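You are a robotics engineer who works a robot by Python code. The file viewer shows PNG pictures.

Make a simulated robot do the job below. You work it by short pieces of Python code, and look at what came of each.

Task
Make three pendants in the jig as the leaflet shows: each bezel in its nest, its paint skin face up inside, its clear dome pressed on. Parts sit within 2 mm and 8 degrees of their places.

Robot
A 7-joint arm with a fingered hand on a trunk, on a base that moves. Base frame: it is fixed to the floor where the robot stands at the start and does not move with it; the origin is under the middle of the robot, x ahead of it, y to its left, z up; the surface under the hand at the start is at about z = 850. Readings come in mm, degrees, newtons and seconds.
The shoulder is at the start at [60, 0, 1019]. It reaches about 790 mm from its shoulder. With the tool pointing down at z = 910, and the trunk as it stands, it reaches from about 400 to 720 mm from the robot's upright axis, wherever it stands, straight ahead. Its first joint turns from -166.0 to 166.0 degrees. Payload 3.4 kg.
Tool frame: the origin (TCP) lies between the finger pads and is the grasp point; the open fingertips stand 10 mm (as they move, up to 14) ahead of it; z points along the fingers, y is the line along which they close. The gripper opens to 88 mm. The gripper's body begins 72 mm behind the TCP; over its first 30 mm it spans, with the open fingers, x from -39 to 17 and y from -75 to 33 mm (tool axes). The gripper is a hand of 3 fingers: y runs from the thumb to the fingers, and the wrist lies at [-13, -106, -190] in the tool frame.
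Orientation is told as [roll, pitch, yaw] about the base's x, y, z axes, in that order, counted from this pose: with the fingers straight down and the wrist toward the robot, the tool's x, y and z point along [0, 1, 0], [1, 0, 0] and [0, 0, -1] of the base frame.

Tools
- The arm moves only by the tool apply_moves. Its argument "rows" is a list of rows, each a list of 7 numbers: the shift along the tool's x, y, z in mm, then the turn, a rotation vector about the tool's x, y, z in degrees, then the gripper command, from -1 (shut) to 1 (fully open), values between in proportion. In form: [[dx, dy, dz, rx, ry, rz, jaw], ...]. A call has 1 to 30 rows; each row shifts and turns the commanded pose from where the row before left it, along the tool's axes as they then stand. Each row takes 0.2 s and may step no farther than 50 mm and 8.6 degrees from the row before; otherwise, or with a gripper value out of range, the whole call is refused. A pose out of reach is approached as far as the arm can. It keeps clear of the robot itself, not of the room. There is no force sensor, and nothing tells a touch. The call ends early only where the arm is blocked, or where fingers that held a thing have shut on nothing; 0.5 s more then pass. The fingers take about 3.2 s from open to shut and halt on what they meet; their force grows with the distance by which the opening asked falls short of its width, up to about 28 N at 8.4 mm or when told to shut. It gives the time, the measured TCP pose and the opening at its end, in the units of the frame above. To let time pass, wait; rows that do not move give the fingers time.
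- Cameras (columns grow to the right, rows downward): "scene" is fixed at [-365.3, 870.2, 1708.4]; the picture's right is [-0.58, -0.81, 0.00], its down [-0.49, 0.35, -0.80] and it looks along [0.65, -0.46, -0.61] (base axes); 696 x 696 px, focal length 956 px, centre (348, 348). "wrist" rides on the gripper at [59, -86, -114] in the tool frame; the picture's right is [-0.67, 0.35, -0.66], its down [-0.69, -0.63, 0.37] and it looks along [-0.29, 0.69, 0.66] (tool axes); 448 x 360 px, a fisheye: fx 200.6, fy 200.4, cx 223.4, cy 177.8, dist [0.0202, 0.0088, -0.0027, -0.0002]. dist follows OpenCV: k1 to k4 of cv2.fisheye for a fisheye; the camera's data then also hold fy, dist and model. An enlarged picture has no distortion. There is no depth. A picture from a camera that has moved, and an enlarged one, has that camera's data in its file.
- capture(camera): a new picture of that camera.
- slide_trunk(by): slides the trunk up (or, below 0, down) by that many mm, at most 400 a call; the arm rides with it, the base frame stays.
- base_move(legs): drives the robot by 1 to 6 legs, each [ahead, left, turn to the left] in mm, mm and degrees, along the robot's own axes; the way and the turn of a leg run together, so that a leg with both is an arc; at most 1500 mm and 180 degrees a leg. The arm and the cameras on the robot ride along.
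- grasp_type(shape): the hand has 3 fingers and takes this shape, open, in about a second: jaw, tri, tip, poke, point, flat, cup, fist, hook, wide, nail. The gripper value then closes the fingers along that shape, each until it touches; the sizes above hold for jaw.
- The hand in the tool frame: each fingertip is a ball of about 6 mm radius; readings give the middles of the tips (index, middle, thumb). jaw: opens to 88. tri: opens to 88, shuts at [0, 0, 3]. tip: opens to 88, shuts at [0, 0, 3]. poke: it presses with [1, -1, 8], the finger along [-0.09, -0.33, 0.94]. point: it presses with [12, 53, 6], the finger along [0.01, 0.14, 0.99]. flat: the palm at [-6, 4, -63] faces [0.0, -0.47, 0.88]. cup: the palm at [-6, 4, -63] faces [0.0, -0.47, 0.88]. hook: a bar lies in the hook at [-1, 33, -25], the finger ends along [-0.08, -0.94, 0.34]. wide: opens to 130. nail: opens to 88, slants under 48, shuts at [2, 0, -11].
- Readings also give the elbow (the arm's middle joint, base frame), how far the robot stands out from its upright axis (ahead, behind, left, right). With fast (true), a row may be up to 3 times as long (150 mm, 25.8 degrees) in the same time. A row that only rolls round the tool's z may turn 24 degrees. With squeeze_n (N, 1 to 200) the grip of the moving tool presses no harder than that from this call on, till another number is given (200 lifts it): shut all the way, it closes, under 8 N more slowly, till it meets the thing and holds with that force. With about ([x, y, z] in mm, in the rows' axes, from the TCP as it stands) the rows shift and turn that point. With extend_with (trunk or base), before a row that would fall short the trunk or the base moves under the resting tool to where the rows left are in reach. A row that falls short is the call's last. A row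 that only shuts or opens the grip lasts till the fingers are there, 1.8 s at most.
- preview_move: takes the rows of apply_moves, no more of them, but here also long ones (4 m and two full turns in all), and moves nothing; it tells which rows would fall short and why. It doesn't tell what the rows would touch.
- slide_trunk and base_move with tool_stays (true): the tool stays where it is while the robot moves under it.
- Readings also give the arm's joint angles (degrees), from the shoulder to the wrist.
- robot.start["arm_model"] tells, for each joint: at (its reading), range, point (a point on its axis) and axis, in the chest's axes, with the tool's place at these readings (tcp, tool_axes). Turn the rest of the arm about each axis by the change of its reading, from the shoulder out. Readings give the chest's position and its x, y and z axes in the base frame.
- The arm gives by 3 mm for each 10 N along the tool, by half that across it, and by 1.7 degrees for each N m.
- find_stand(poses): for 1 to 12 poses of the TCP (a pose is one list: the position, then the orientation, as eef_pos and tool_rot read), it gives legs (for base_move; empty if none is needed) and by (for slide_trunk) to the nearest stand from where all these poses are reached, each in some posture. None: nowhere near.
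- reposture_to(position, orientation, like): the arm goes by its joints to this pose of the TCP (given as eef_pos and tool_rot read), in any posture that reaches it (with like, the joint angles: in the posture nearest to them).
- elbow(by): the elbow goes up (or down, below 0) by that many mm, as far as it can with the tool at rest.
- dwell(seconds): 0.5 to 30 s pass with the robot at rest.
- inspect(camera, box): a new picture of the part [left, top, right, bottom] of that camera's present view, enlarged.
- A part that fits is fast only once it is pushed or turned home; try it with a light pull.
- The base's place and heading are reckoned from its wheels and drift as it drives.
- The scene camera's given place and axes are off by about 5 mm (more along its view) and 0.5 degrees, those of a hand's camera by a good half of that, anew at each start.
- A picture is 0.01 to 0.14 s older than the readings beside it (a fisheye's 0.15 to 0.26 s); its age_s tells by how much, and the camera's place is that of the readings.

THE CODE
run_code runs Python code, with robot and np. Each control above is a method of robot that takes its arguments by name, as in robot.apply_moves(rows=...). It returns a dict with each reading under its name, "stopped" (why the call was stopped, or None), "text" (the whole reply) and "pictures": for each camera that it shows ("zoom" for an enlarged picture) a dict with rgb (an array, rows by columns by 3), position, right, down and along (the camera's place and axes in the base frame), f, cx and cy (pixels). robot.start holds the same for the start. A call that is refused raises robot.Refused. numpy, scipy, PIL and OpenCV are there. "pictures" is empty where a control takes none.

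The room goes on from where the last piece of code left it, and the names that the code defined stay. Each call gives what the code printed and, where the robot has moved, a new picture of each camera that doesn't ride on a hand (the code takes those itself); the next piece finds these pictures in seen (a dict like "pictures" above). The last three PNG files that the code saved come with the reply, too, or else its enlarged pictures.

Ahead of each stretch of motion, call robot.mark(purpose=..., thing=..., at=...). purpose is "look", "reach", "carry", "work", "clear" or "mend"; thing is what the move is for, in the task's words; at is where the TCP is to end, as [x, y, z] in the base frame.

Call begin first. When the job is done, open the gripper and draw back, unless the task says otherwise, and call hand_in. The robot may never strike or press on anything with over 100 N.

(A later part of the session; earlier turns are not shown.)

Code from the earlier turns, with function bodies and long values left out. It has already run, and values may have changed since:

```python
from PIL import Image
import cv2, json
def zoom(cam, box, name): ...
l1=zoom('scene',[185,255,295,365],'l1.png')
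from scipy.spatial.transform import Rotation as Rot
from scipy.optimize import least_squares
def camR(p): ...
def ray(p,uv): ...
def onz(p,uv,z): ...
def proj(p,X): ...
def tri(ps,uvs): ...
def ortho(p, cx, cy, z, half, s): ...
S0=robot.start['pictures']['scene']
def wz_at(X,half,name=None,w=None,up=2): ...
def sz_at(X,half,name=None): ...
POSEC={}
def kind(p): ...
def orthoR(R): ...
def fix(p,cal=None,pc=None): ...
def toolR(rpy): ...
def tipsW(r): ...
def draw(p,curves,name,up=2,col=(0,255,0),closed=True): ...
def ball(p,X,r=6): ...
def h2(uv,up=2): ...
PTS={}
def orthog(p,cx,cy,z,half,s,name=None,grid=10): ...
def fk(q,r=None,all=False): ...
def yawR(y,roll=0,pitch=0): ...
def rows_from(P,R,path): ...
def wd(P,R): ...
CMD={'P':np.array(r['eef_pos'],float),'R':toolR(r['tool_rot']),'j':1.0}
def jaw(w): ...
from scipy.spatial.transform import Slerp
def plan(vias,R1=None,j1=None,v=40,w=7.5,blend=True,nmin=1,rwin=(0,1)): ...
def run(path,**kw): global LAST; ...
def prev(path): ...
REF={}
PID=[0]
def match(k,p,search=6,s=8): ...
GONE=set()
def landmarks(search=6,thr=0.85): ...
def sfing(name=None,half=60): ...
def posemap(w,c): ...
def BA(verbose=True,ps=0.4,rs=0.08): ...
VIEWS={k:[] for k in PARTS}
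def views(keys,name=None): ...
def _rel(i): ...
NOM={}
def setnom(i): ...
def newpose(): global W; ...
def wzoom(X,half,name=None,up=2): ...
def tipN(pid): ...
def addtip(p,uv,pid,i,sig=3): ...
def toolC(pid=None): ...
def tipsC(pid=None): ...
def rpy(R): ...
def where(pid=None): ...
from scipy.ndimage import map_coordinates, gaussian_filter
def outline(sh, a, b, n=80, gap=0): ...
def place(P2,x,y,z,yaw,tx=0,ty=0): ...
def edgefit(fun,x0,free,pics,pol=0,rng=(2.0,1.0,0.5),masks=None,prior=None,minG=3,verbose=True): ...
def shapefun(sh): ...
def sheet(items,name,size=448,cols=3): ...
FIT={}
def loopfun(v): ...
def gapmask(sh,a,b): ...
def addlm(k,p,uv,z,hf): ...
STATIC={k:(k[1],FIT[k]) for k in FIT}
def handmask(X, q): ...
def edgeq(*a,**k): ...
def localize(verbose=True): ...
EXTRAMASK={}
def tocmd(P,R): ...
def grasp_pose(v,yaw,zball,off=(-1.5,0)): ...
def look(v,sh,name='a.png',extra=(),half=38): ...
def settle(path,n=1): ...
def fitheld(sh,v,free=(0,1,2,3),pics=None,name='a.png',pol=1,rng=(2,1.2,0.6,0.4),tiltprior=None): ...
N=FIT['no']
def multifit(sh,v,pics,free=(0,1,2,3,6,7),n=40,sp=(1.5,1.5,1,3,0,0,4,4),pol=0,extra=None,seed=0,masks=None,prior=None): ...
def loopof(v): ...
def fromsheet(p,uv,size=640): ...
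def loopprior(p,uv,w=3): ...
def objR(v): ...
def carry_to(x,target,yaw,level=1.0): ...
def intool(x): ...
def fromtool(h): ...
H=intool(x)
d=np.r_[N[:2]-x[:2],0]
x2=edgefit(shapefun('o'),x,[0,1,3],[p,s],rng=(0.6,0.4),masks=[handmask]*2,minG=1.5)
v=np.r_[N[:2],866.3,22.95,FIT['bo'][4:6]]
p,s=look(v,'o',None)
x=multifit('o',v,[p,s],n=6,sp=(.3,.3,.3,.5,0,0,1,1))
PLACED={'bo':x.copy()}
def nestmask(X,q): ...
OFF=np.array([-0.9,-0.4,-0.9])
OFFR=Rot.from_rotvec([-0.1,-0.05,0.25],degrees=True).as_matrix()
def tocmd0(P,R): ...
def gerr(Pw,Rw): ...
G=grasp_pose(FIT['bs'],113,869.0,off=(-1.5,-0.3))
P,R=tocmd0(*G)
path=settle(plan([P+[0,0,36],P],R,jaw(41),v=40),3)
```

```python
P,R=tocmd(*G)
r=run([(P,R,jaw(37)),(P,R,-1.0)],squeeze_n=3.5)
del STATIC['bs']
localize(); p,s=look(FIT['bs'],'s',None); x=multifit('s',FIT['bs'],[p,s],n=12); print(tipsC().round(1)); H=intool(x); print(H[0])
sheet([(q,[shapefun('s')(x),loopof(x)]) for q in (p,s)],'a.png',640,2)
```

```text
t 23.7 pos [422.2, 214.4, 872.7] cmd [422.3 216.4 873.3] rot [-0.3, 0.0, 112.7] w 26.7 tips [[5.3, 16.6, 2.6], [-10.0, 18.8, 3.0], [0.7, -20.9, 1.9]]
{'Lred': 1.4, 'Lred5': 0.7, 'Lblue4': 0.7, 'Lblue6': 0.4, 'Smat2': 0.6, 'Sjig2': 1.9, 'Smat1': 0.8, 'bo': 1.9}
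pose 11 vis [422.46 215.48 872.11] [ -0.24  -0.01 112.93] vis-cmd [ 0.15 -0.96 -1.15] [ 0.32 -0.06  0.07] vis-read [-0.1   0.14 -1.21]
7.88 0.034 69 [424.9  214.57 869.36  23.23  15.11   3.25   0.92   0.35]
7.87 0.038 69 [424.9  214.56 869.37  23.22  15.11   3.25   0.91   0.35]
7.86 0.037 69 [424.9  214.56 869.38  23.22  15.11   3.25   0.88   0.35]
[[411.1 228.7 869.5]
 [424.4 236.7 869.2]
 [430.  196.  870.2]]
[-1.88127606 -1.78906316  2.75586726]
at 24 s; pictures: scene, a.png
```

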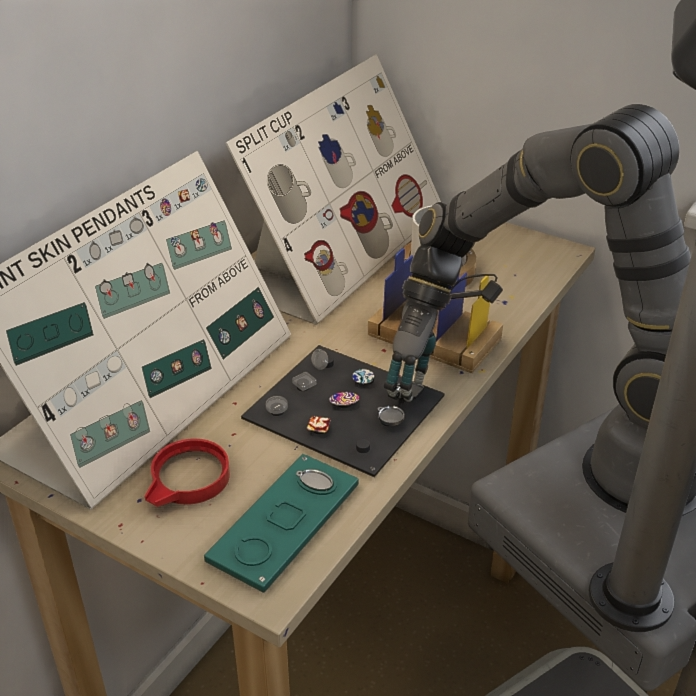

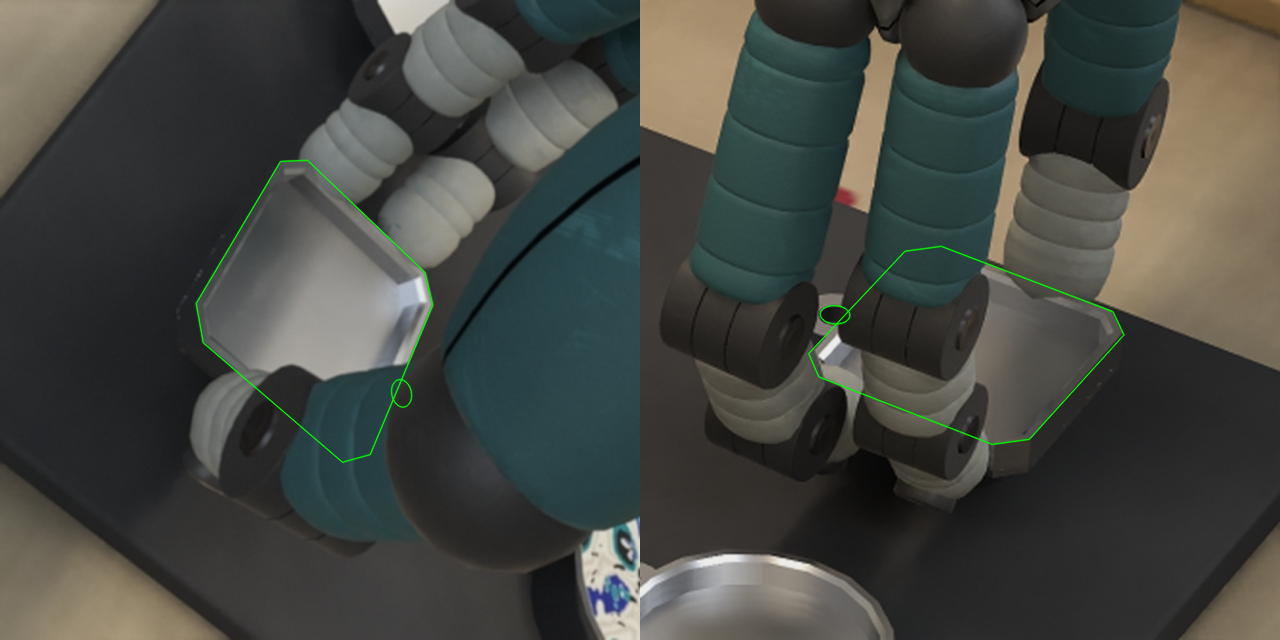

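```python
def hold_pose(H,target,yaw):
    R=objR([0,0,0,yaw,0,0])@H[1].T; return np.array(target)-R@H[0],R
N=FIT['ns']
P,R=tocmd0(*hold_pose(H,[N[0],N[1],878],22.95))
robot.mark(purpose='carry',thing='square bezel',at=(P-[0,0,7]).round(1).tolist())
run(settle(plan([CMD['P']+[0,0,28],P+[0,0,20],P],R,None,v=36,rwin=(0.15,0.9)),2))
localize(); x=fromtool(H); print(x.round(2))
p,s=look(x,'s',None); x=multifit('s',x,[p,s],n=16,sp=(.8,.8,.8,2,0,0,3,3)); print(tipsC().round(1)); H=intool(x); print(H[0])
sheet([(q,[shapefun('s')(x),loopof(x),shapefun('s')(N)]) for q in (p,s)],'a.png',640,2)
```

```text
t 27.0 pos [325.4, 476.6, 882.7] cmd [326.5 477.6 881.6] rot [-0.1, 0.8, 112.4] w 26.4 tips [[5.3, 16.6, 2.6], [-9.9, 18.0, 3.1], [0.6, -21.8, 2.6]]
{'Lblue2': 0.3, 'Ly2': 0.3, 'no': 1.1, 'Smat2': 0.9, 'Sjig1': 3.8, 'Sjig2': 1.3, 'bo': 0.3}
pose 12 vis [324.3  477.68 881.93] [  0.01   0.63 112.59] vis-cmd [-2.18  0.04  0.31] [0.13 0.28 0.19] vis-read [-0.81  0.12 -0.26]
[326.73 476.72 879.2   22.89  15.11   3.25   0.23   0.33]
7.12 0.029 78 [326.36 477.02 878.66  21.79  15.11   3.25   0.53   1.01]
7.12 0.031 78 [326.35 477.02 878.66  21.81  15.11   3.25   0.52   1.03]
7.12 0.028 78 [326.35 477.02 878.67  21.8   15.11   3.25   0.51   1.03]
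[[313.  490.9 879.2]
 [326.5 498.1 878.6]
 [332.1 457.3 879.6]]
[-1.65169786 -1.36199761  3.28586591]
at 27 s; pictures: scene, a.png
```

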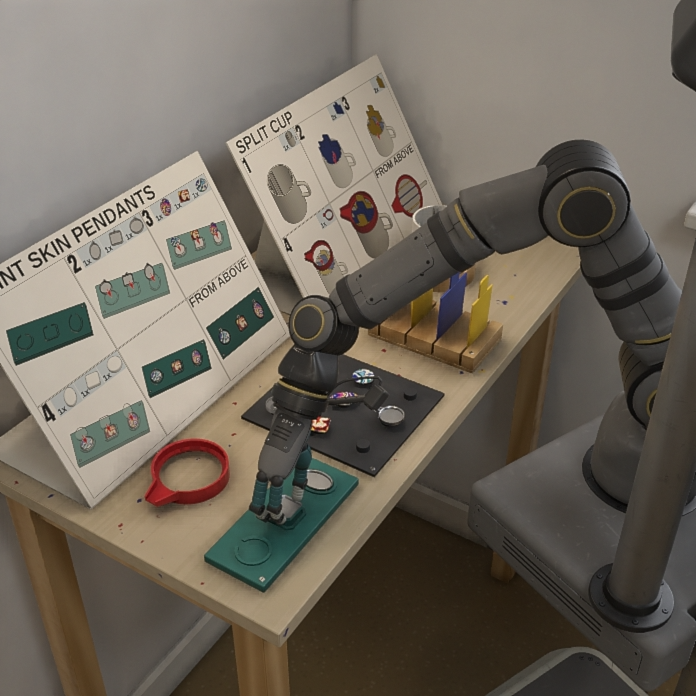

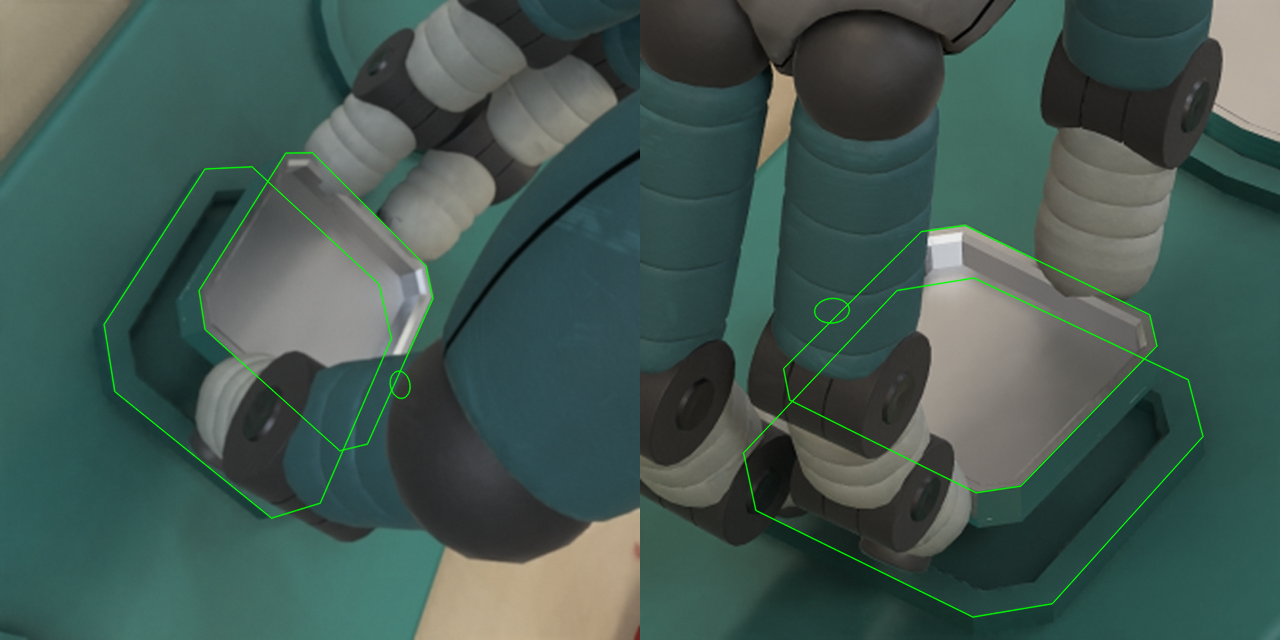

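```python
P,R=carry_to(x,[N[0],N[1],x[2]-8.3],22.95,level=0.5)
def lower(P,R,n=4):
    A=CMD['P'].copy(); sl=Slerp([0,1],Rot.from_matrix([CMD['R'],R])); path=[]
    for k in range(1,n+1):
        t=k/n; u=min(1,2*t); w=t*t*(3-2*t)
        path.append((np.r_[A[:2]+(P-A)[:2]*u,A[2]+(P[2]-A[2])*w],sl(u).as_matrix(),CMD['j']))
    return settle(path,2)
run(lower(P,R))
localize(); x=fromtool(H); print(x.round(2))
p,s=look(x,'s',None); x=multifit('s',x,[p,s],n=6,sp=(.3,.3,.3,1,0,0,1,1)); print(tipsC().round(1)); H=intool(x); print(H[0],'err',(x[:2]-N[:2]).round(2))
sheet([(q,[shapefun('s')(x),loopof(x),shapefun('s')(N)]) for q in (p,s)],'a.png',640,2)
```

```text
t 28.3 pos [326.5, 478.6, 874.0] cmd [328.1 476.9 873.3] rot [-0.5, 1.2, 113.5] w 26.9 tips [[5.3, 16.6, 2.6], [-9.9, 18.0, 3.1], [-0.3, -21.4, 2.4]]
{'Lblue2': 0.9, 'Ly2': 0.5, 'no': 0.2, 'Smat2': 1.2, 'Sjig1': 0.5, 'Sjig2': 0.9, 'bo': 0.1}
pose 13 vis [325.86 477.05 873.46] [ -0.35   1.14 113.63] vis-cmd [-2.25  0.18  0.16] [0.05 0.25 0.07] vis-read [-0.18 -1.03 -0.84]
[327.97 476.41 870.21  22.83  15.11   3.25   0.19   0.48]
7.68 0.023 75 [328.3  476.52 870.54  24.35  15.11   3.25   0.59  -0.6 ]
7.68 0.018 75 [328.3  476.52 870.54  24.32  15.11   3.25   0.6   -0.59]
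7.68 0.016 75 [328.3  476.52 870.53  24.33  15.11   3.25   0.58  -0.57]
[[314.4 490.1 870.5]
 [327.8 497.5 870.1]
 [334.7 457.5 871.5]]
[-2.00560374 -1.40161789  2.96622754] err [0.27 0.25]
at 28 s; pictures: scene, a.png
```

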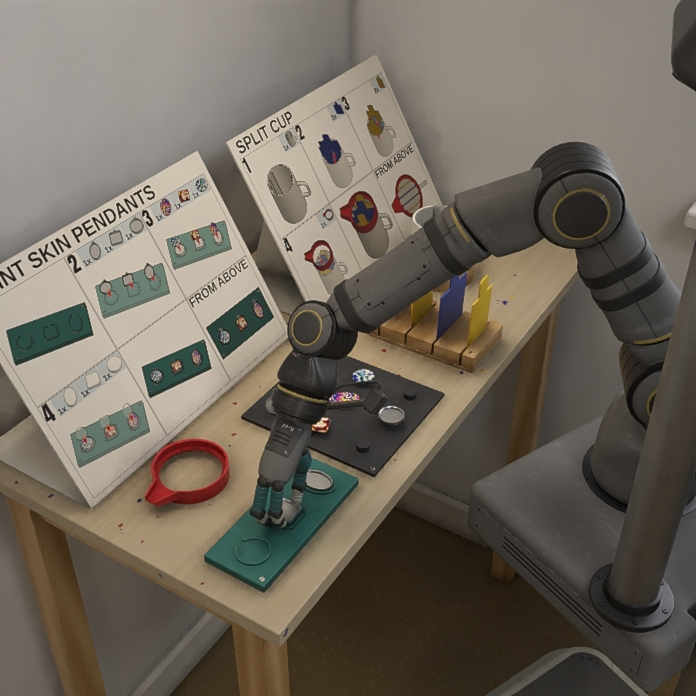

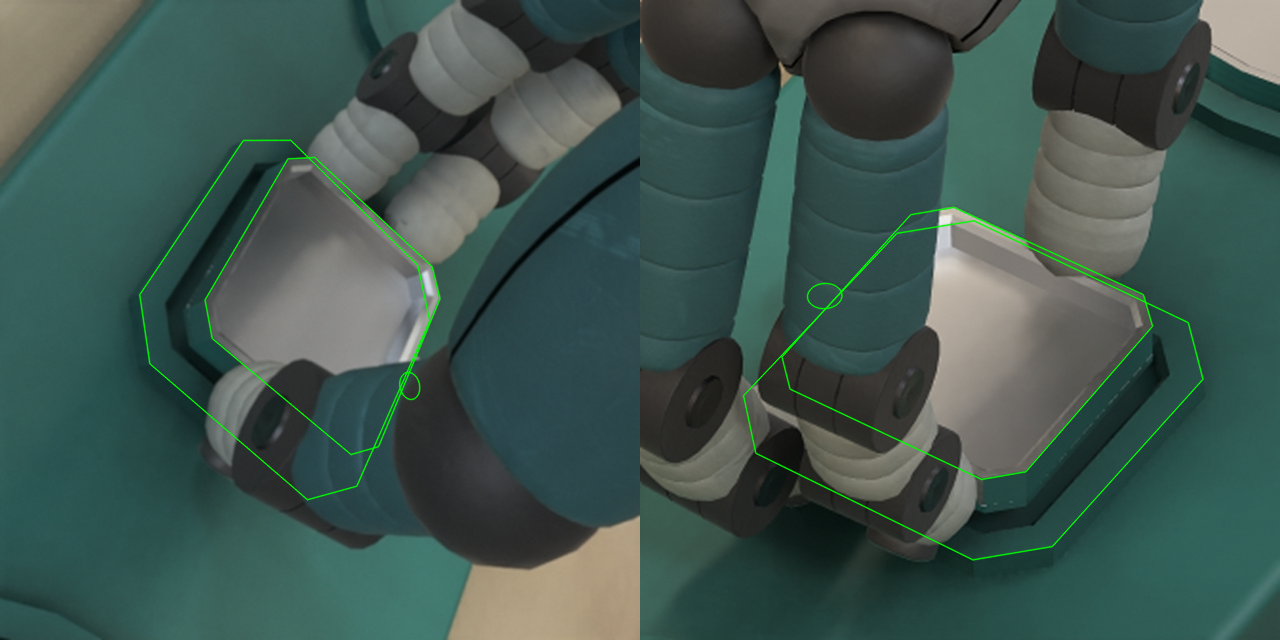

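```python
def release(thing,w=40,up=10):
    P=CMD['P'].copy(); R=CMD['R']
    robot.mark(purpose='clear',thing=thing,at=(P+[0,0,up]).round(1).tolist())
    return run([(P,R,jaw(w)),(P+[0,0,up*0.4],R,jaw(w)),(P+[0,0,up],R,jaw(w))])
def szoom(c,h=28):
    uv=proj(fix(S0),c[:3])[0]; return robot.inspect(camera='scene',box=[int(uv[0])-h,int(uv[1])-h,int(uv[0])+h,int(uv[1])+h])['pictures']['zoom']
release('square bezel',41)
G=grasp_pose(FIT['br'],99,869.0,off=(-1.5,-0.8))
OFF=np.array([0.1,-1.3,-1.2])
P,R=tocmd0(*G)
robot.mark(purpose='reach',thing='round bezel',at=P.round(1).tolist())
run(settle(plan([CMD['P']+[0,0,18],P+[0,0,32],P],R,jaw(45),v=40),3))
s=szoom(np.r_[N[:2],866.6]); x=edgefit(shapefun('s'),np.r_[N[:2],866.6,23,FIT['bs'][4:6],0,0],[0,1,3,6,7],[s],pol=1,rng=(1,0.6,0.4)); draw(s,[shapefun('s')(x),loopof(x)],'b.png',up=1)
PLACED['bs']=x.copy(); EXTRAMASK['ns']=nestmask
localize(); look(FIT['br'],'r'); print(tipsC().round(1)); gerr(*G)
```

```text
t 30.3 pos [327.5, 476.1, 883.5] cmd [328.1 476.9 883.3] rot [-0.4, 1.3, 113.5] w 41.7 tips [[5.3, 27.4, 4.0], [-9.8, 27.2, 2.9], [0.2, -26.4, 1.9]]
t 33.2 pos [395.9, 270.0, 874.0] cmd [393.9 271.  873.2] rot [-0.1, -0.1, 99.1] w 44.0 tips [[4.5, 28.3, 3.0], [-10.4, 28.4, 3.3], [-0.3, -28.8, 1.4]]
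[328.08 476.3  866.6   24.59  15.11   3.25   0.22   0.36] med 0.018 n [77]
{'Lred5': 1.0, 'Kround': 34.5, 'Ly2': 1.0, 'br': 0.4, 'sr': 0.9, 'no': 0.6, 'Sjig2': 3.2, 'Smat1': 0.4, 'bo': 1.0}
pose 14 vis [395.15 269.66 872.43] [-0.   -0.32 99.11] vis-cmd [ 1.2  -1.38 -0.77] [ 0.21 -0.    0.36] vis-read [-0.81 -0.48 -1.52]
[[386.2 296.9 869.6]
 [400.9 299.4 869.3]
 [400.  241.3 870.9]]
err in tool [1.08 0.25 0.43] [0.32 0.   0.11]
at 33 s; pictures: scene, b.png, a.png
```

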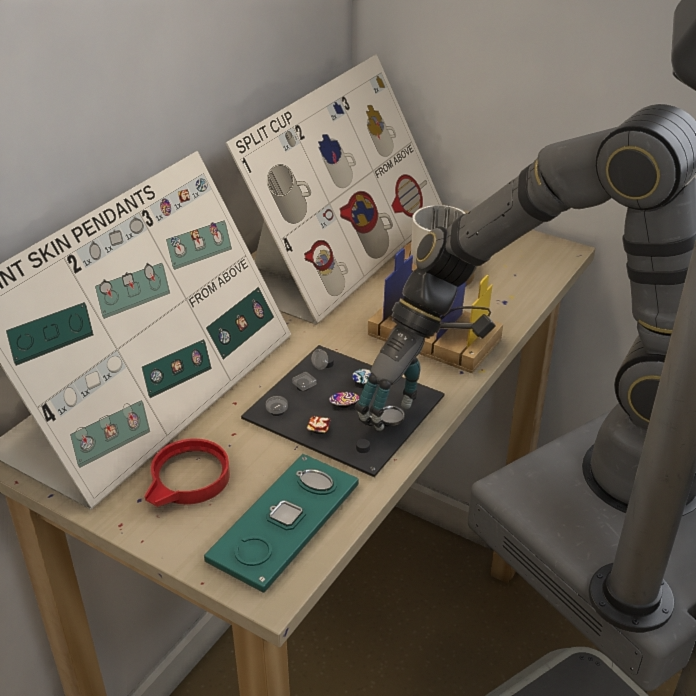

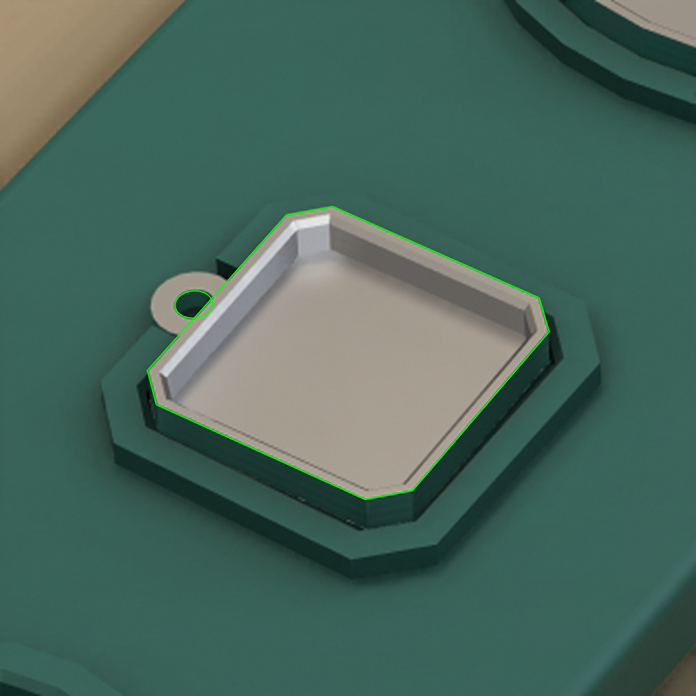

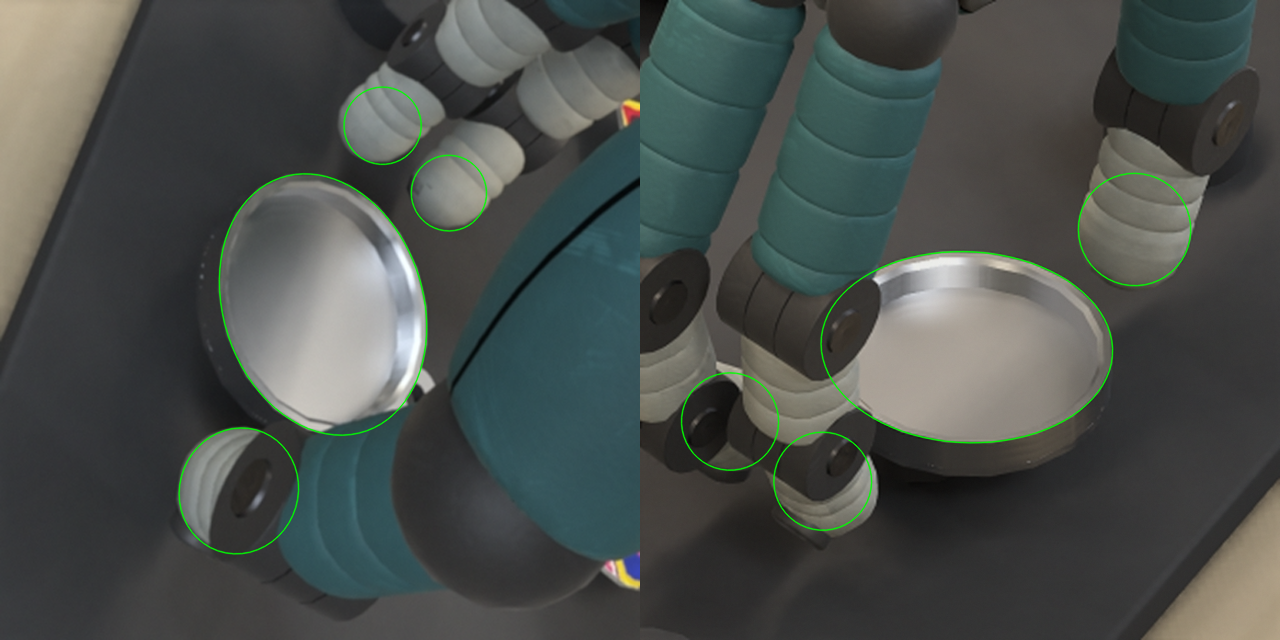

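```python
STATIC['bs']=('s',PLACED['bs'])
P,R=tocmd(G[0]-[0,0,0.5],G[1])
r=run([(P,R,jaw(40)),(P,R,-1.0)],squeeze_n=3.5)
del STATIC['br']
localize(); p,s=look(FIT['br'],'r',None); x=multifit('r',FIT['br'],[p,s],free=(0,1,2,6,7),n=12); print(tipsC().round(1)); H=intool(x); print(H[0])
sheet([(q,[shapefun('r')(x),loopof(x)]) for q in (p,s)],'a.png',640,2)
```

```text
t 35.0 pos [395.1, 270.9, 873.3] cmd [392.8 271.1 872.3] rot [-0.1, -0.1, 99.1] w 27.0 tips [[6.5, 18.5, 3.7], [-9.7, 20.1, 3.1], [-0.3, -22.2, 2.9]]
{'Lred5': 0.7, 'Kround': 33.8, 'Ly2': 0.9, 'sr': 0.7, 'no': 0.2, 'Smat2': 0.9, 'Smat1': 0.5, 'bo': 0.4, 'bs': 0.1}
pose 15 vis [393.91 270.78 871.12] [ 0.05 -0.22 99.11] vis-cmd [ 1.07 -0.34 -1.14] [0.42 0.08 0.47] vis-read [-0.22 -0.6  -1.77]
8.67 0.041 80 [396.14 270.58 869.65   9.    16.95  17.    -0.01  -0.2 ]
8.67 0.042 80 [396.12 270.58 869.66   9.    16.95  17.    -0.01  -0.18]
8.67 0.034 80 [396.12 270.59 869.66   9.    16.95  17.    -0.    -0.2 ]
[[384.6 288.  867.5]
 [400.3 292.2 868.1]
 [397.7 248.9 868.1]]
[-2.16553902 -0.55978129  1.47480401]
at 35 s; pictures: scene, a.png
```

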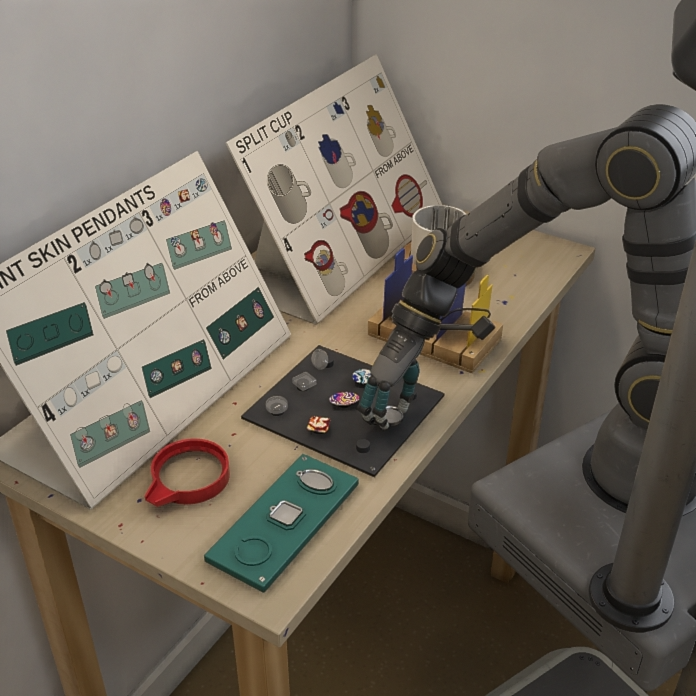

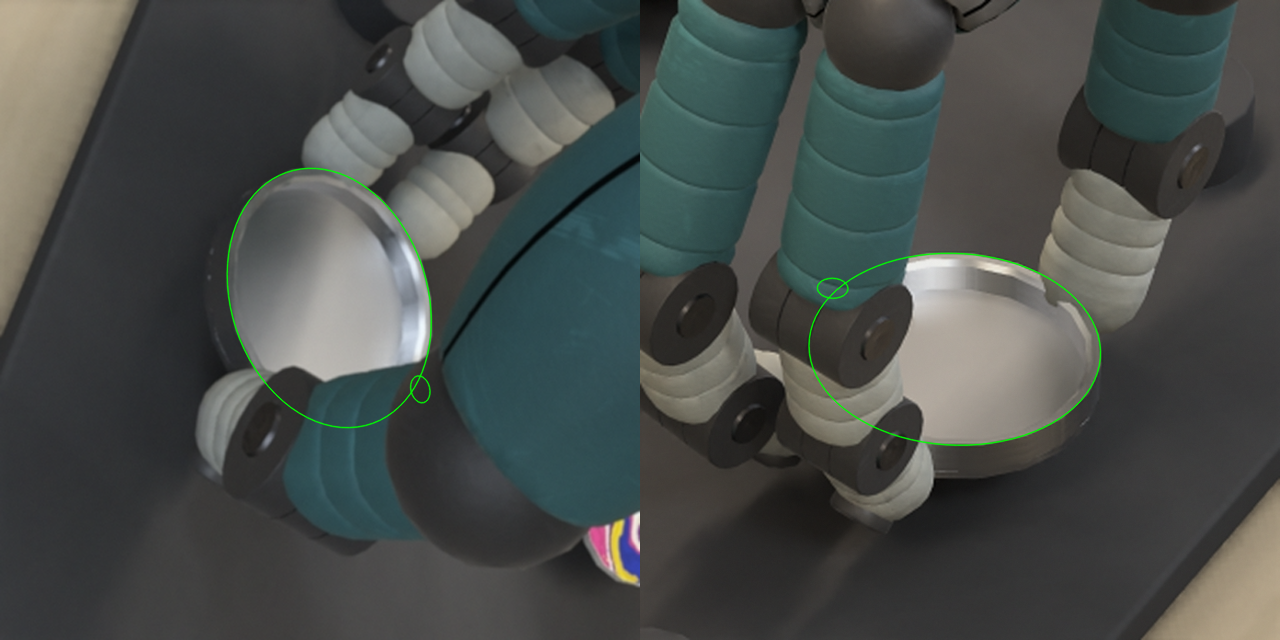

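```python
_outline=outline
def outline(sh,a,b,n=80,gap=0):
    if sh in 'PQ':
        m=20; t=np.arange(m+1)*2*np.pi/m; k=1/(1-(1-np.cos(np.pi/m))*2/3); V=np.c_[a*k*np.cos(t),(b if sh=='Q' else a)*k*np.sin(t)]
        return np.vstack([V[i]+np.array([.125,.375,.625,.875])[:,None]*(V[i+1]-V[i]) for i in range(m)])
    return _outline(sh,a,b,n)
def radial(p,v,mask=None,pol=1):
    # radial edge offsets of a round rim, and their harmonics
    t=np.radians(np.arange(0,360,1.0)); q=fix(p); im=gaussian_filter(np.sqrt(p['rgb'].astype(float))[...,0]*16,0.7); rs=np.arange(-0.6,0.601,0.02)
    E=np.stack([map_coordinates(im,proj(q,place(np.c_[np.cos(t),np.sin(t)]*(v[4]+r),*v[:3],0,*np.r_[v,0,0][6:8])).T[::-1],order=3,mode='nearest') for r in rs],1)
    g=-np.gradient(E,axis=1); k=g.argmax(1); ok=(k>2)&(k<len(rs)-3)&(g.max(1)>0.5)
    if mask: ok&=mask(place(np.c_[np.cos(t),np.sin(t)]*v[4],*v[:3],0),q)
    out={}
    for m in (16,18,20,22,24):
        A=np.c_[np.cos(m*t),np.sin(m*t),np.ones(360),np.cos(t),np.sin(t),np.cos(2*t),np.sin(2*t)][ok]
        c=least_squares(lambda c:A@c-rs[k][ok],np.zeros(7),loss='cauchy',f_scale=0.08).x; out[m]=(round(np.hypot(*c[:2]),3),round(np.degrees(np.arctan2(c[1],c[0]))/m%(360/m),1))
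    return {m:tuple(map(float,o)) for m,o in out.items()}
for q in VIEWS['br']: print(radial(q,FIT['br']))
print('now',radial(p,x,handmask),radial(s,x,handmask))
N=FIT['nr']; OFF=np.array([-2.4,0.4,0.3])
P,R=tocmd0(*hold_pose(H,[N[0],N[1],879.5],22.95))
robot.mark(purpose='carry',thing='round bezel',at=(P-[0,0,7]).round(1).tolist())
run(settle(plan([CMD['P']+[0,0,28],P+[0,0,20],P],R,None,v=38,rwin=(0.15,0.9)),2))
localize(); x=fromtool(H); print(x.round(2))
p,s=look(x,'r',None); x=multifit('r',x,[p,s],free=(0,1,2,6,7),n=16,sp=(.8,.8,.8,2,0,0,3,3)); print(tipsC().round(1)); H=intool(x); print(H[0])
print('now',radial(p,x,handmask),radial(s,x,handmask))
sheet([(q,[shapefun('r')(x),loopof(x),shapefun('r')(N)]) for q in (p,s)],'a.png',640,2)
```

```text
{16: (0.007, 17.7), 18: (0.004, 13.6), 20: (0.082, 9.1), 22: (0.014, 0.7), 24: (0.004, 6.5)}
{16: (0.007, 20.3), 18: (0.008, 2.0), 20: (0.081, 8.9), 22: (0.006, 0.9), 24: (0.004, 2.4)}
{16: (0.005, 0.8), 18: (0.006, 19.0), 20: (0.085, 9.1), 22: (0.003, 1.1), 24: (0.006, 1.6)}
now {16: (0.013, 18.6), 18: (0.042, 6.4), 20: (0.092, 9.7), 22: (0.044, 12.0), 24: (0.016, 2.0)} {16: (0.015, 0.2), 18: (0.03, 11.8), 20: (0.087, 9.9), 22: (0.024, 7.8), 24: (0.029, 2.6)}
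t 38.4 pos [301.1, 534.7, 877.9] cmd [302.8 535.6 880.7] rot [0.2, -0.4, 113.1] w 28.1 tips [[5.1, 18.6, 2.1], [-9.0, 20.0, 3.0], [-0.3, -22.2, 2.9]]
{'Sjig2': 0.3, 'bs': 0.1}
pose 16 vis [305.49 535.59 878.04] [  0.02  -0.59 113.06] vis-cmd [ 2.69 -0.   -2.64] [ 0.29 -0.13  0.25] vis-read [ 4.21  0.42 -0.94]
[307.7  535.93 876.56  22.95  16.95  17.     0.39  -0.08]
4.22 0.062 47 [308.11 534.43 876.94  22.95  16.95  17.    -1.06  -1.76]
4.2 0.041 44 [307.88 537.33 874.04  22.95  16.95  17.     2.31   0.63]
4.2 0.045 44 [307.87 537.33 874.04  22.95  16.95  17.     2.29   0.7 ]
[[293.5 550.7 876.1]
 [305.9 557.5 875.2]
 [314.5 515.3 874.9]]
[-1.95626941 -2.1020555   1.07942621]
now {16: (0.065, 12.9), 18: (0.083, 18.5), 20: (0.098, 4.4), 22: (0.06, 9.1), 24: (0.064, 13.0)} {16: (25.134, 5.8), 18: (12.629, 12.0), 20: (7.129, 17.0), 22: (4.186, 4.7), 24: (1.63, 7.5)}
at 38 s; pictures: scene, a.png
```

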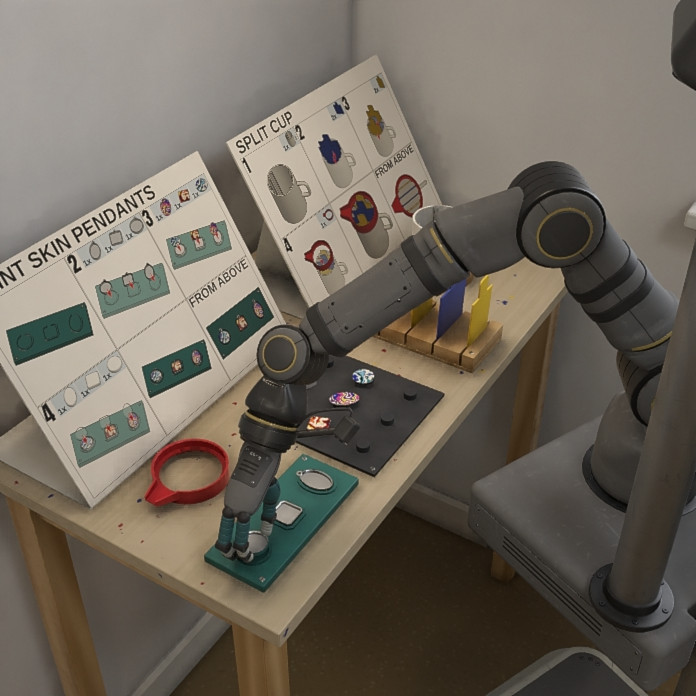

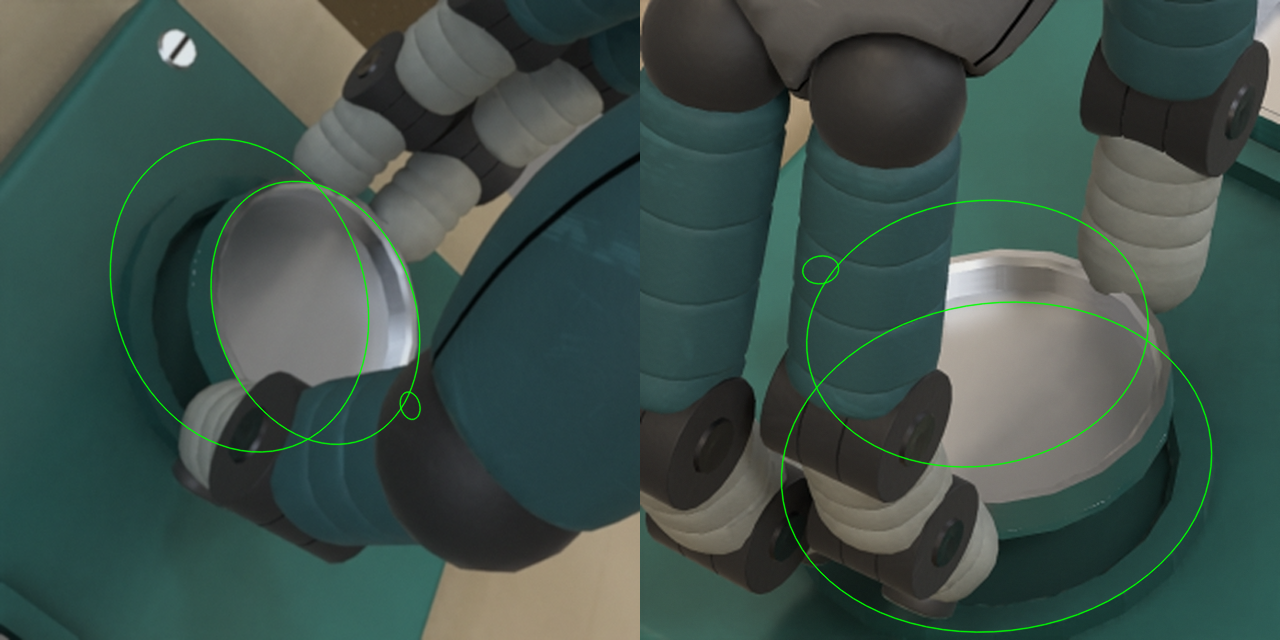

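```python
def localize(verbose=True,new=True):
    if new: newpose()
    pid=PID[0]; POSEC[pid]=np.zeros(6); pics={}
    for k in REF:
        if k not in GONE: pics[k]=wzoom(PTS[k],max(20,0.15*np.linalg.norm(PTS[k]-W['position'])))
    sp={k:wzoom(v[:3],30 if k[0]!='S' else 20) for k,(sh,v) in STATIC.items()}
    best=None; Rc=orthoR(camR(NOM[pid]))
    for start in ([-0.5,0,-0.8],[-1,1,0.5],[0.5,-1,0.5],[-1.5,-1,-1],[0.5,1,-2]):
        POSEC[pid]=np.r_[Rc@np.array(start,float),0,0,0]; c0=np.r_[Rc@np.array([-0.4,0,-0.7]),0,0,0]
        for itn in range(3):
            ob=[]
            for k,p in pics.items():
                if p is None: continue
                uv,sc,sh=match(k,p,5)
                if uv is not None and sc>0.95 and 20<uv[0]<p['rgb'].shape[1]-20 and 20<uv[1]<p['rgb'].shape[0]-20: ob.append((k,p,uv,PTS[k]))
            for k,p in sp.items():
                if p is None: continue
                sh,v=STATIC[k]; f=shapefun(sh); m=handmask(f(v),fix(p))
                if k[0]=='n': m&=gapmask(sh,v[4],v[5])
                if k in EXTRAMASK: m&=EXTRAMASK[k](f(v),fix(p))
                if m.sum()<45: continue
                try: x,med,n=edgeq(f,v,[0,1],[p],pol=1,rng=(2,1.2,0.6,0.4) if itn==0 else (0.8,0.4),masks=[m],minG=1)
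                except Exception as e: continue
                if med<0.11 and n>=45: ob.append((k,p,proj(fix(p),x[:3])[0],np.array(v[:3])))
            def res(c):
                r=[(c-c0)/[.8,.8,.8,.15,.15,.15]]
                for k,p,uv,X in ob:
                    q=fix(p,None,{pid:c}); r.append((proj(q,X)[0]-uv)/q['f']*((X-q['position'])@q['along'])/(0.08 if k[0] in 'Knb' else 0.15))
                return np.concatenate(r)
            s=least_squares(res,POSEC[pid],loss='soft_l1',f_scale=1.5); s=least_squares(res,s.x,loss='cauchy',f_scale=2); POSEC[pid]=s.x
        e={o[0]:round(float(np.linalg.norm(e)),1) for o,e in zip(ob,s.fun[6:].reshape(-1,2))}; sc=sum(v<3 for v in e.values())-0.02*s.cost
        if best is None or sc>best[0]: best=(sc,s.x.copy(),e)
        if sc>5: break
    POSEC[pid]=best[1]
    if verbose: print(best[2]); where()
localize(new=False)
Image.fromarray(W['rgb']).resize((896,720)).save('c.png')
Pv,Rv=toolC(); x=np.r_[Pv+Rv@[-2.1,-0.6,1.5],23.7,FIT['br'][4:6],0,0]
p,s=look(x,'r',None); x=multifit('r',x,[p,s],free=(0,1,2,6,7),n=16,sp=(.8,.8,.8,2,0,0,3,3)); print(tipsC().round(1)); H=intool(x); print(H[0])
print('now',radial(p,x,handmask)[20],radial(s,x,handmask)[20])
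sheet([(q,[shapefun('r')(x),loopof(x),shapefun('r')(N)]) for q in (p,s)],'a.png',640,2)
```

```text
{'ns': 0.5, 'Sjig2': 0.7, 'bs': 0.3}
pose 16 vis [299.87 535.26 878.98] [  0.31  -0.58 112.97] vis-cmd [-2.94 -0.33 -1.71] [0.17 0.13 0.17] vis-read [-1.42  0.09 -0.01]
6.92 0.048 75 [302.2  535.35 876.75  23.7   16.95  17.     1.06   1.4 ]
6.92 0.049 75 [302.21 535.35 876.75  23.7   16.95  17.     1.12   1.38]
6.91 0.049 75 [302.2  535.35 876.75  23.7   16.95  17.     1.1    1.42]
[[287.9 550.4 877.1]
 [300.3 557.2 876.1]
 [308.8 515.  875.9]]
[-2.19121577 -0.85459784  2.20523875]
now (0.088, 5.8) (0.083, 5.6)
at 38 s; pictures: c.png, a.png
```

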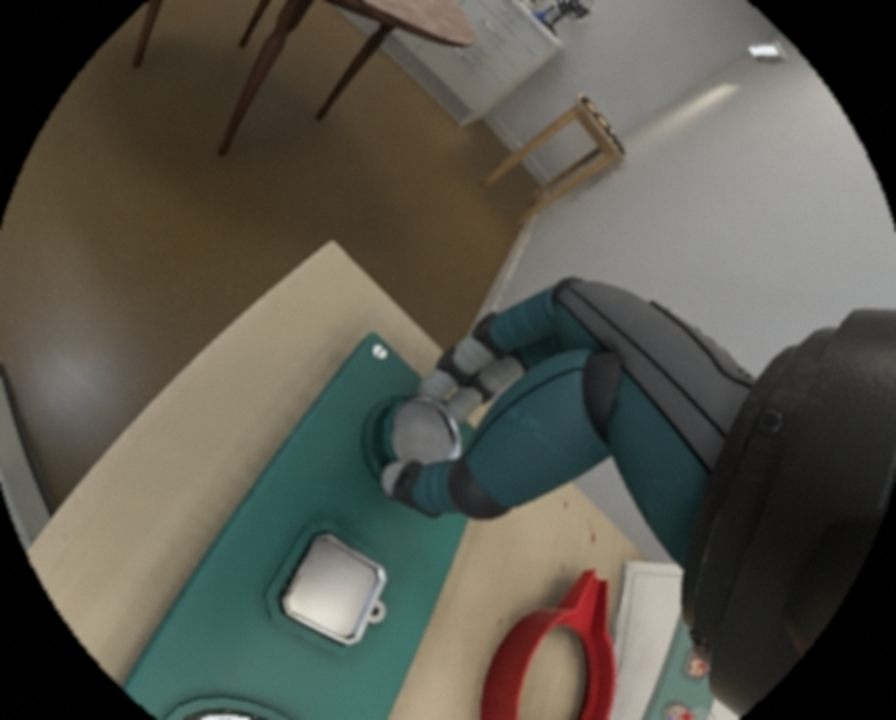

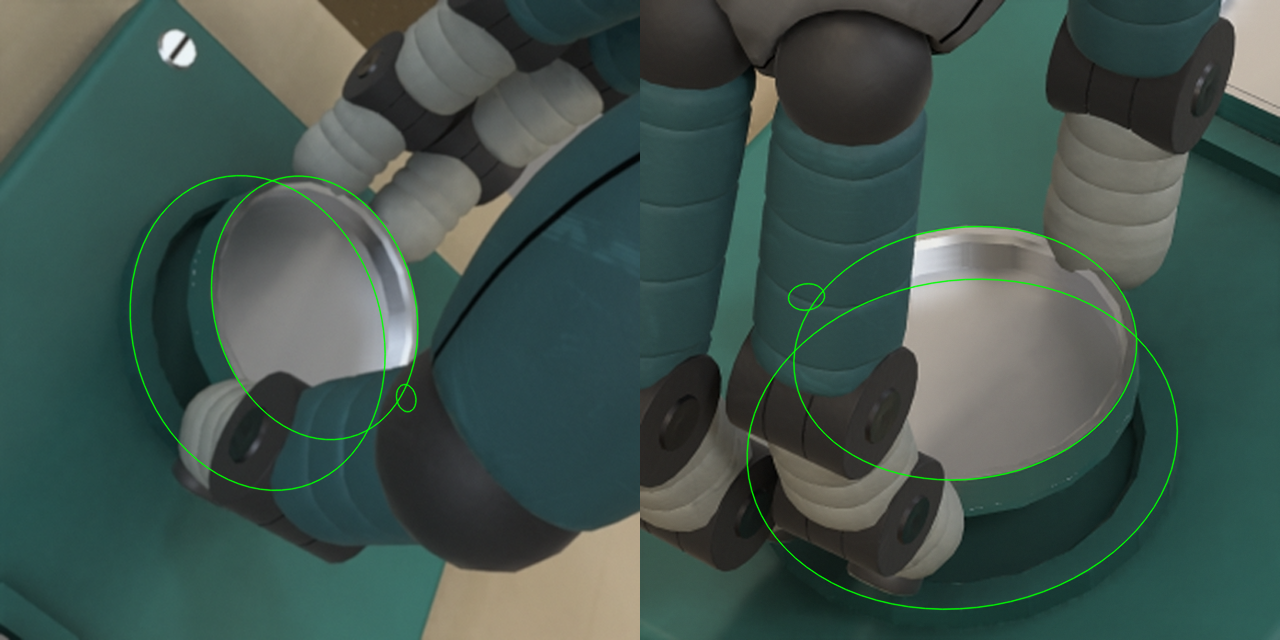

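```python
P,R=carry_to(x,[N[0],N[1],x[2]-5.6],22.95,level=0.4)
run(lower(P,R,3))
localize(); x=fromtool(H); print(x.round(2))
p,s=look(x,'r',None); x=multifit('r',x,[p,s],free=(0,1,2,6,7),n=6,sp=(.3,.3,.3,1,0,0,1,1)); print(tipsC().round(1)); H=intool(x); print(H[0],'err',(x[:2]-N[:2]).round(2))
print('now',radial(p,x,handmask)[20],radial(s,x,handmask)[20])
sheet([(q,[shapefun('r')(x),loopof(x),shapefun('r')(N)]) for q in (p,s)],'a.png',640,2)
```

```text
t 39.5 pos [302.6, 535.6, 874.9] cmd [303.2 536.6 875.1] rot [-0.1, 0.3, 112.2] w 28.1 tips [[5.1, 18.6, 2.1], [-9.0, 20.0, 3.0], [-0.3, -22.2, 2.9]]
{'ns': 0.5, 'Sjig2': 0.4, 'bs': 0.4}
pose 17 vis [301.11 536.1  874.15] [ -0.08   0.32 112.28] vis-cmd [-2.09 -0.51 -0.92] [-0.08 -0.02  0.22] vis-read [-1.06  0.3  -0.72]
[303.47 536.13 871.95  23.01  16.95  17.     0.38   0.69]
7.78 0.041 75 [303.35 536.08 872.09  23.01  16.95  17.     0.42   0.83]
7.78 0.042 75 [303.35 536.08 872.09  23.01  16.95  17.     0.44   0.83]
7.78 0.042 76 [303.35 536.08 872.09  23.01  16.95  17.     0.44   0.82]
[[289.3 551.4 871.9]
 [301.9 558.  871. ]
 [309.8 515.7 871.4]]
[-2.05985465 -0.85910702  2.06683836] err [ 0.74 -0.25]
now (0.088, 5.1) (0.084, 5.0)
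at 40 s; pictures: scene, a.png
```

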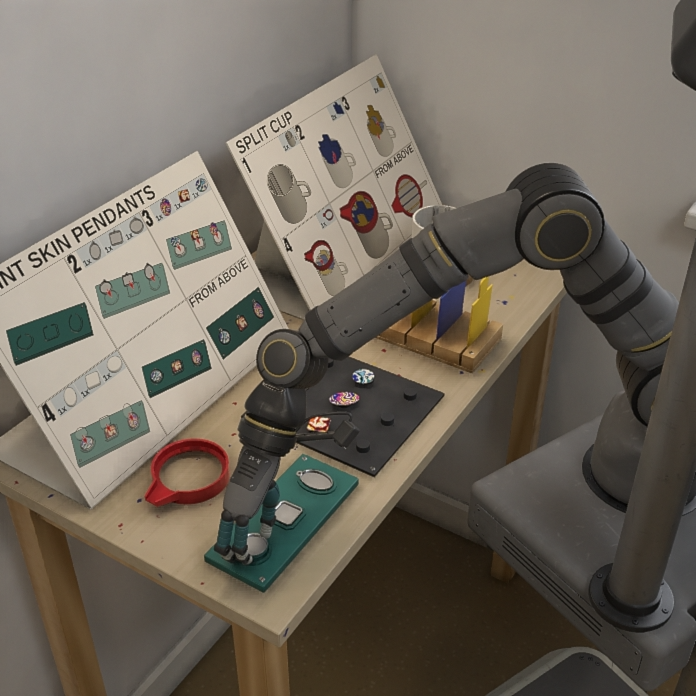

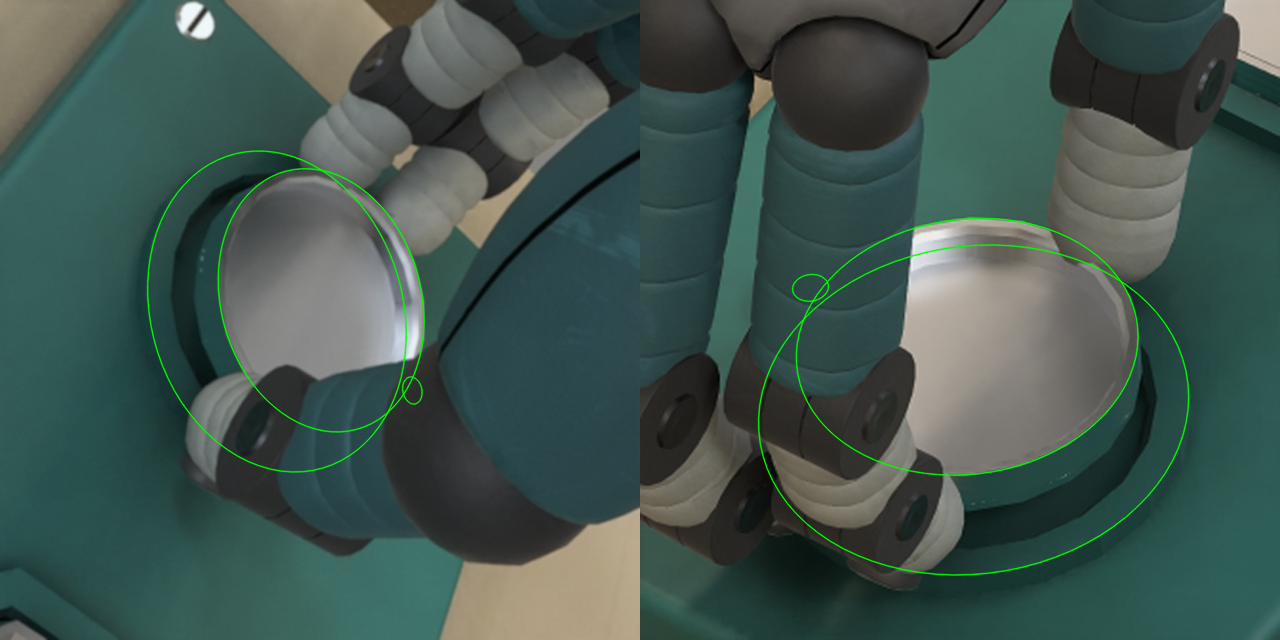

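```python
P=CMD['P']+[-0.6,0.1,-0.8]
run([(P,CMD['R'],-1.0)]*2)
release('round bezel',44,up=22)
s=szoom(np.r_[N[:2],866.6]); Image.fromarray(s['rgb']).save('a.png')
# leaflet, rectified
lz=robot.inspect(camera='scene',box=[200,283,280,363])['pictures']['zoom']
c=np.array([[133,460],[466,201],[565,394],[242,662]],float); c=proj(lz,l1['position']+ray(l1,c)*1000)
Hm=cv2.getPerspectiveTransform(c.astype(np.float32),np.float32([[0,0],[1200,0],[1200,504],[0,504]]))
LF=cv2.warpPerspective(lz['rgb'],Hm,(1200,504),flags=cv2.INTER_CUBIC)
def upright(p,v,half=25,s=6):
    n=int(2*half*s); u,w=np.meshgrid(np.arange(n),np.arange(n)); X=place(np.c_[half-w.ravel()/s,half-u.ravel()/s],*v[:4],*np.r_[v,0,0][6:8])
    m=proj(fix(p),X).reshape(n,n,2).astype(np.float32); return cv2.remap(p['rgb'],m[...,0],m[...,1],cv2.INTER_CUBIC)
ims=[]
for k,cx in (('sr',210),('ss',600),('so',990)):
    best=[]
    for a in range(-180,180,2):
        v=FIT[k].copy(); v[3]=a; T=cv2.GaussianBlur(upright(VIEWS[k][0],v,9.5),(0,0),1.5)
        best.append((cv2.matchTemplate(LF[150:360,cx-110:cx+110],T,cv2.TM_CCOEFF_NORMED).max(),a))
    print(k,max(best),FIT[k][3]); v[3]=max(best)[1]; ims.append(cv2.resize(upright(VIEWS[k][0],v,33.3),(400,400)))
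Image.fromarray(np.vstack([LF,np.hstack(ims)])).save('b.png')
```

```text
t 40.0 pos [300.5, 536.1, 875.4] cmd [302.6 536.7 874.3] rot [-0.1, 0.3, 112.2] w 28.2 tips [[5.1, 18.6, 2.1], [-9.2, 19.1, 3.2], [-0.3, -22.2, 2.9]]
t 42.0 pos [301.6, 534.9, 896.8] cmd [302.6 536.7 896.3] rot [-0.1, 0.3, 112.2] w 43.2 tips [[5.4, 27.7, 3.3], [-9.1, 27.3, 3.0], [0.2, -29.0, 3.5]]
sr (np.float32(0.977295), 22) 0.0
ss (np.float32(0.9853739), 42) 42.799977768967636
so (np.float32(0.971247), 62) 62.791230632560655
at 42 s; pictures: scene, a.png, b.png
```

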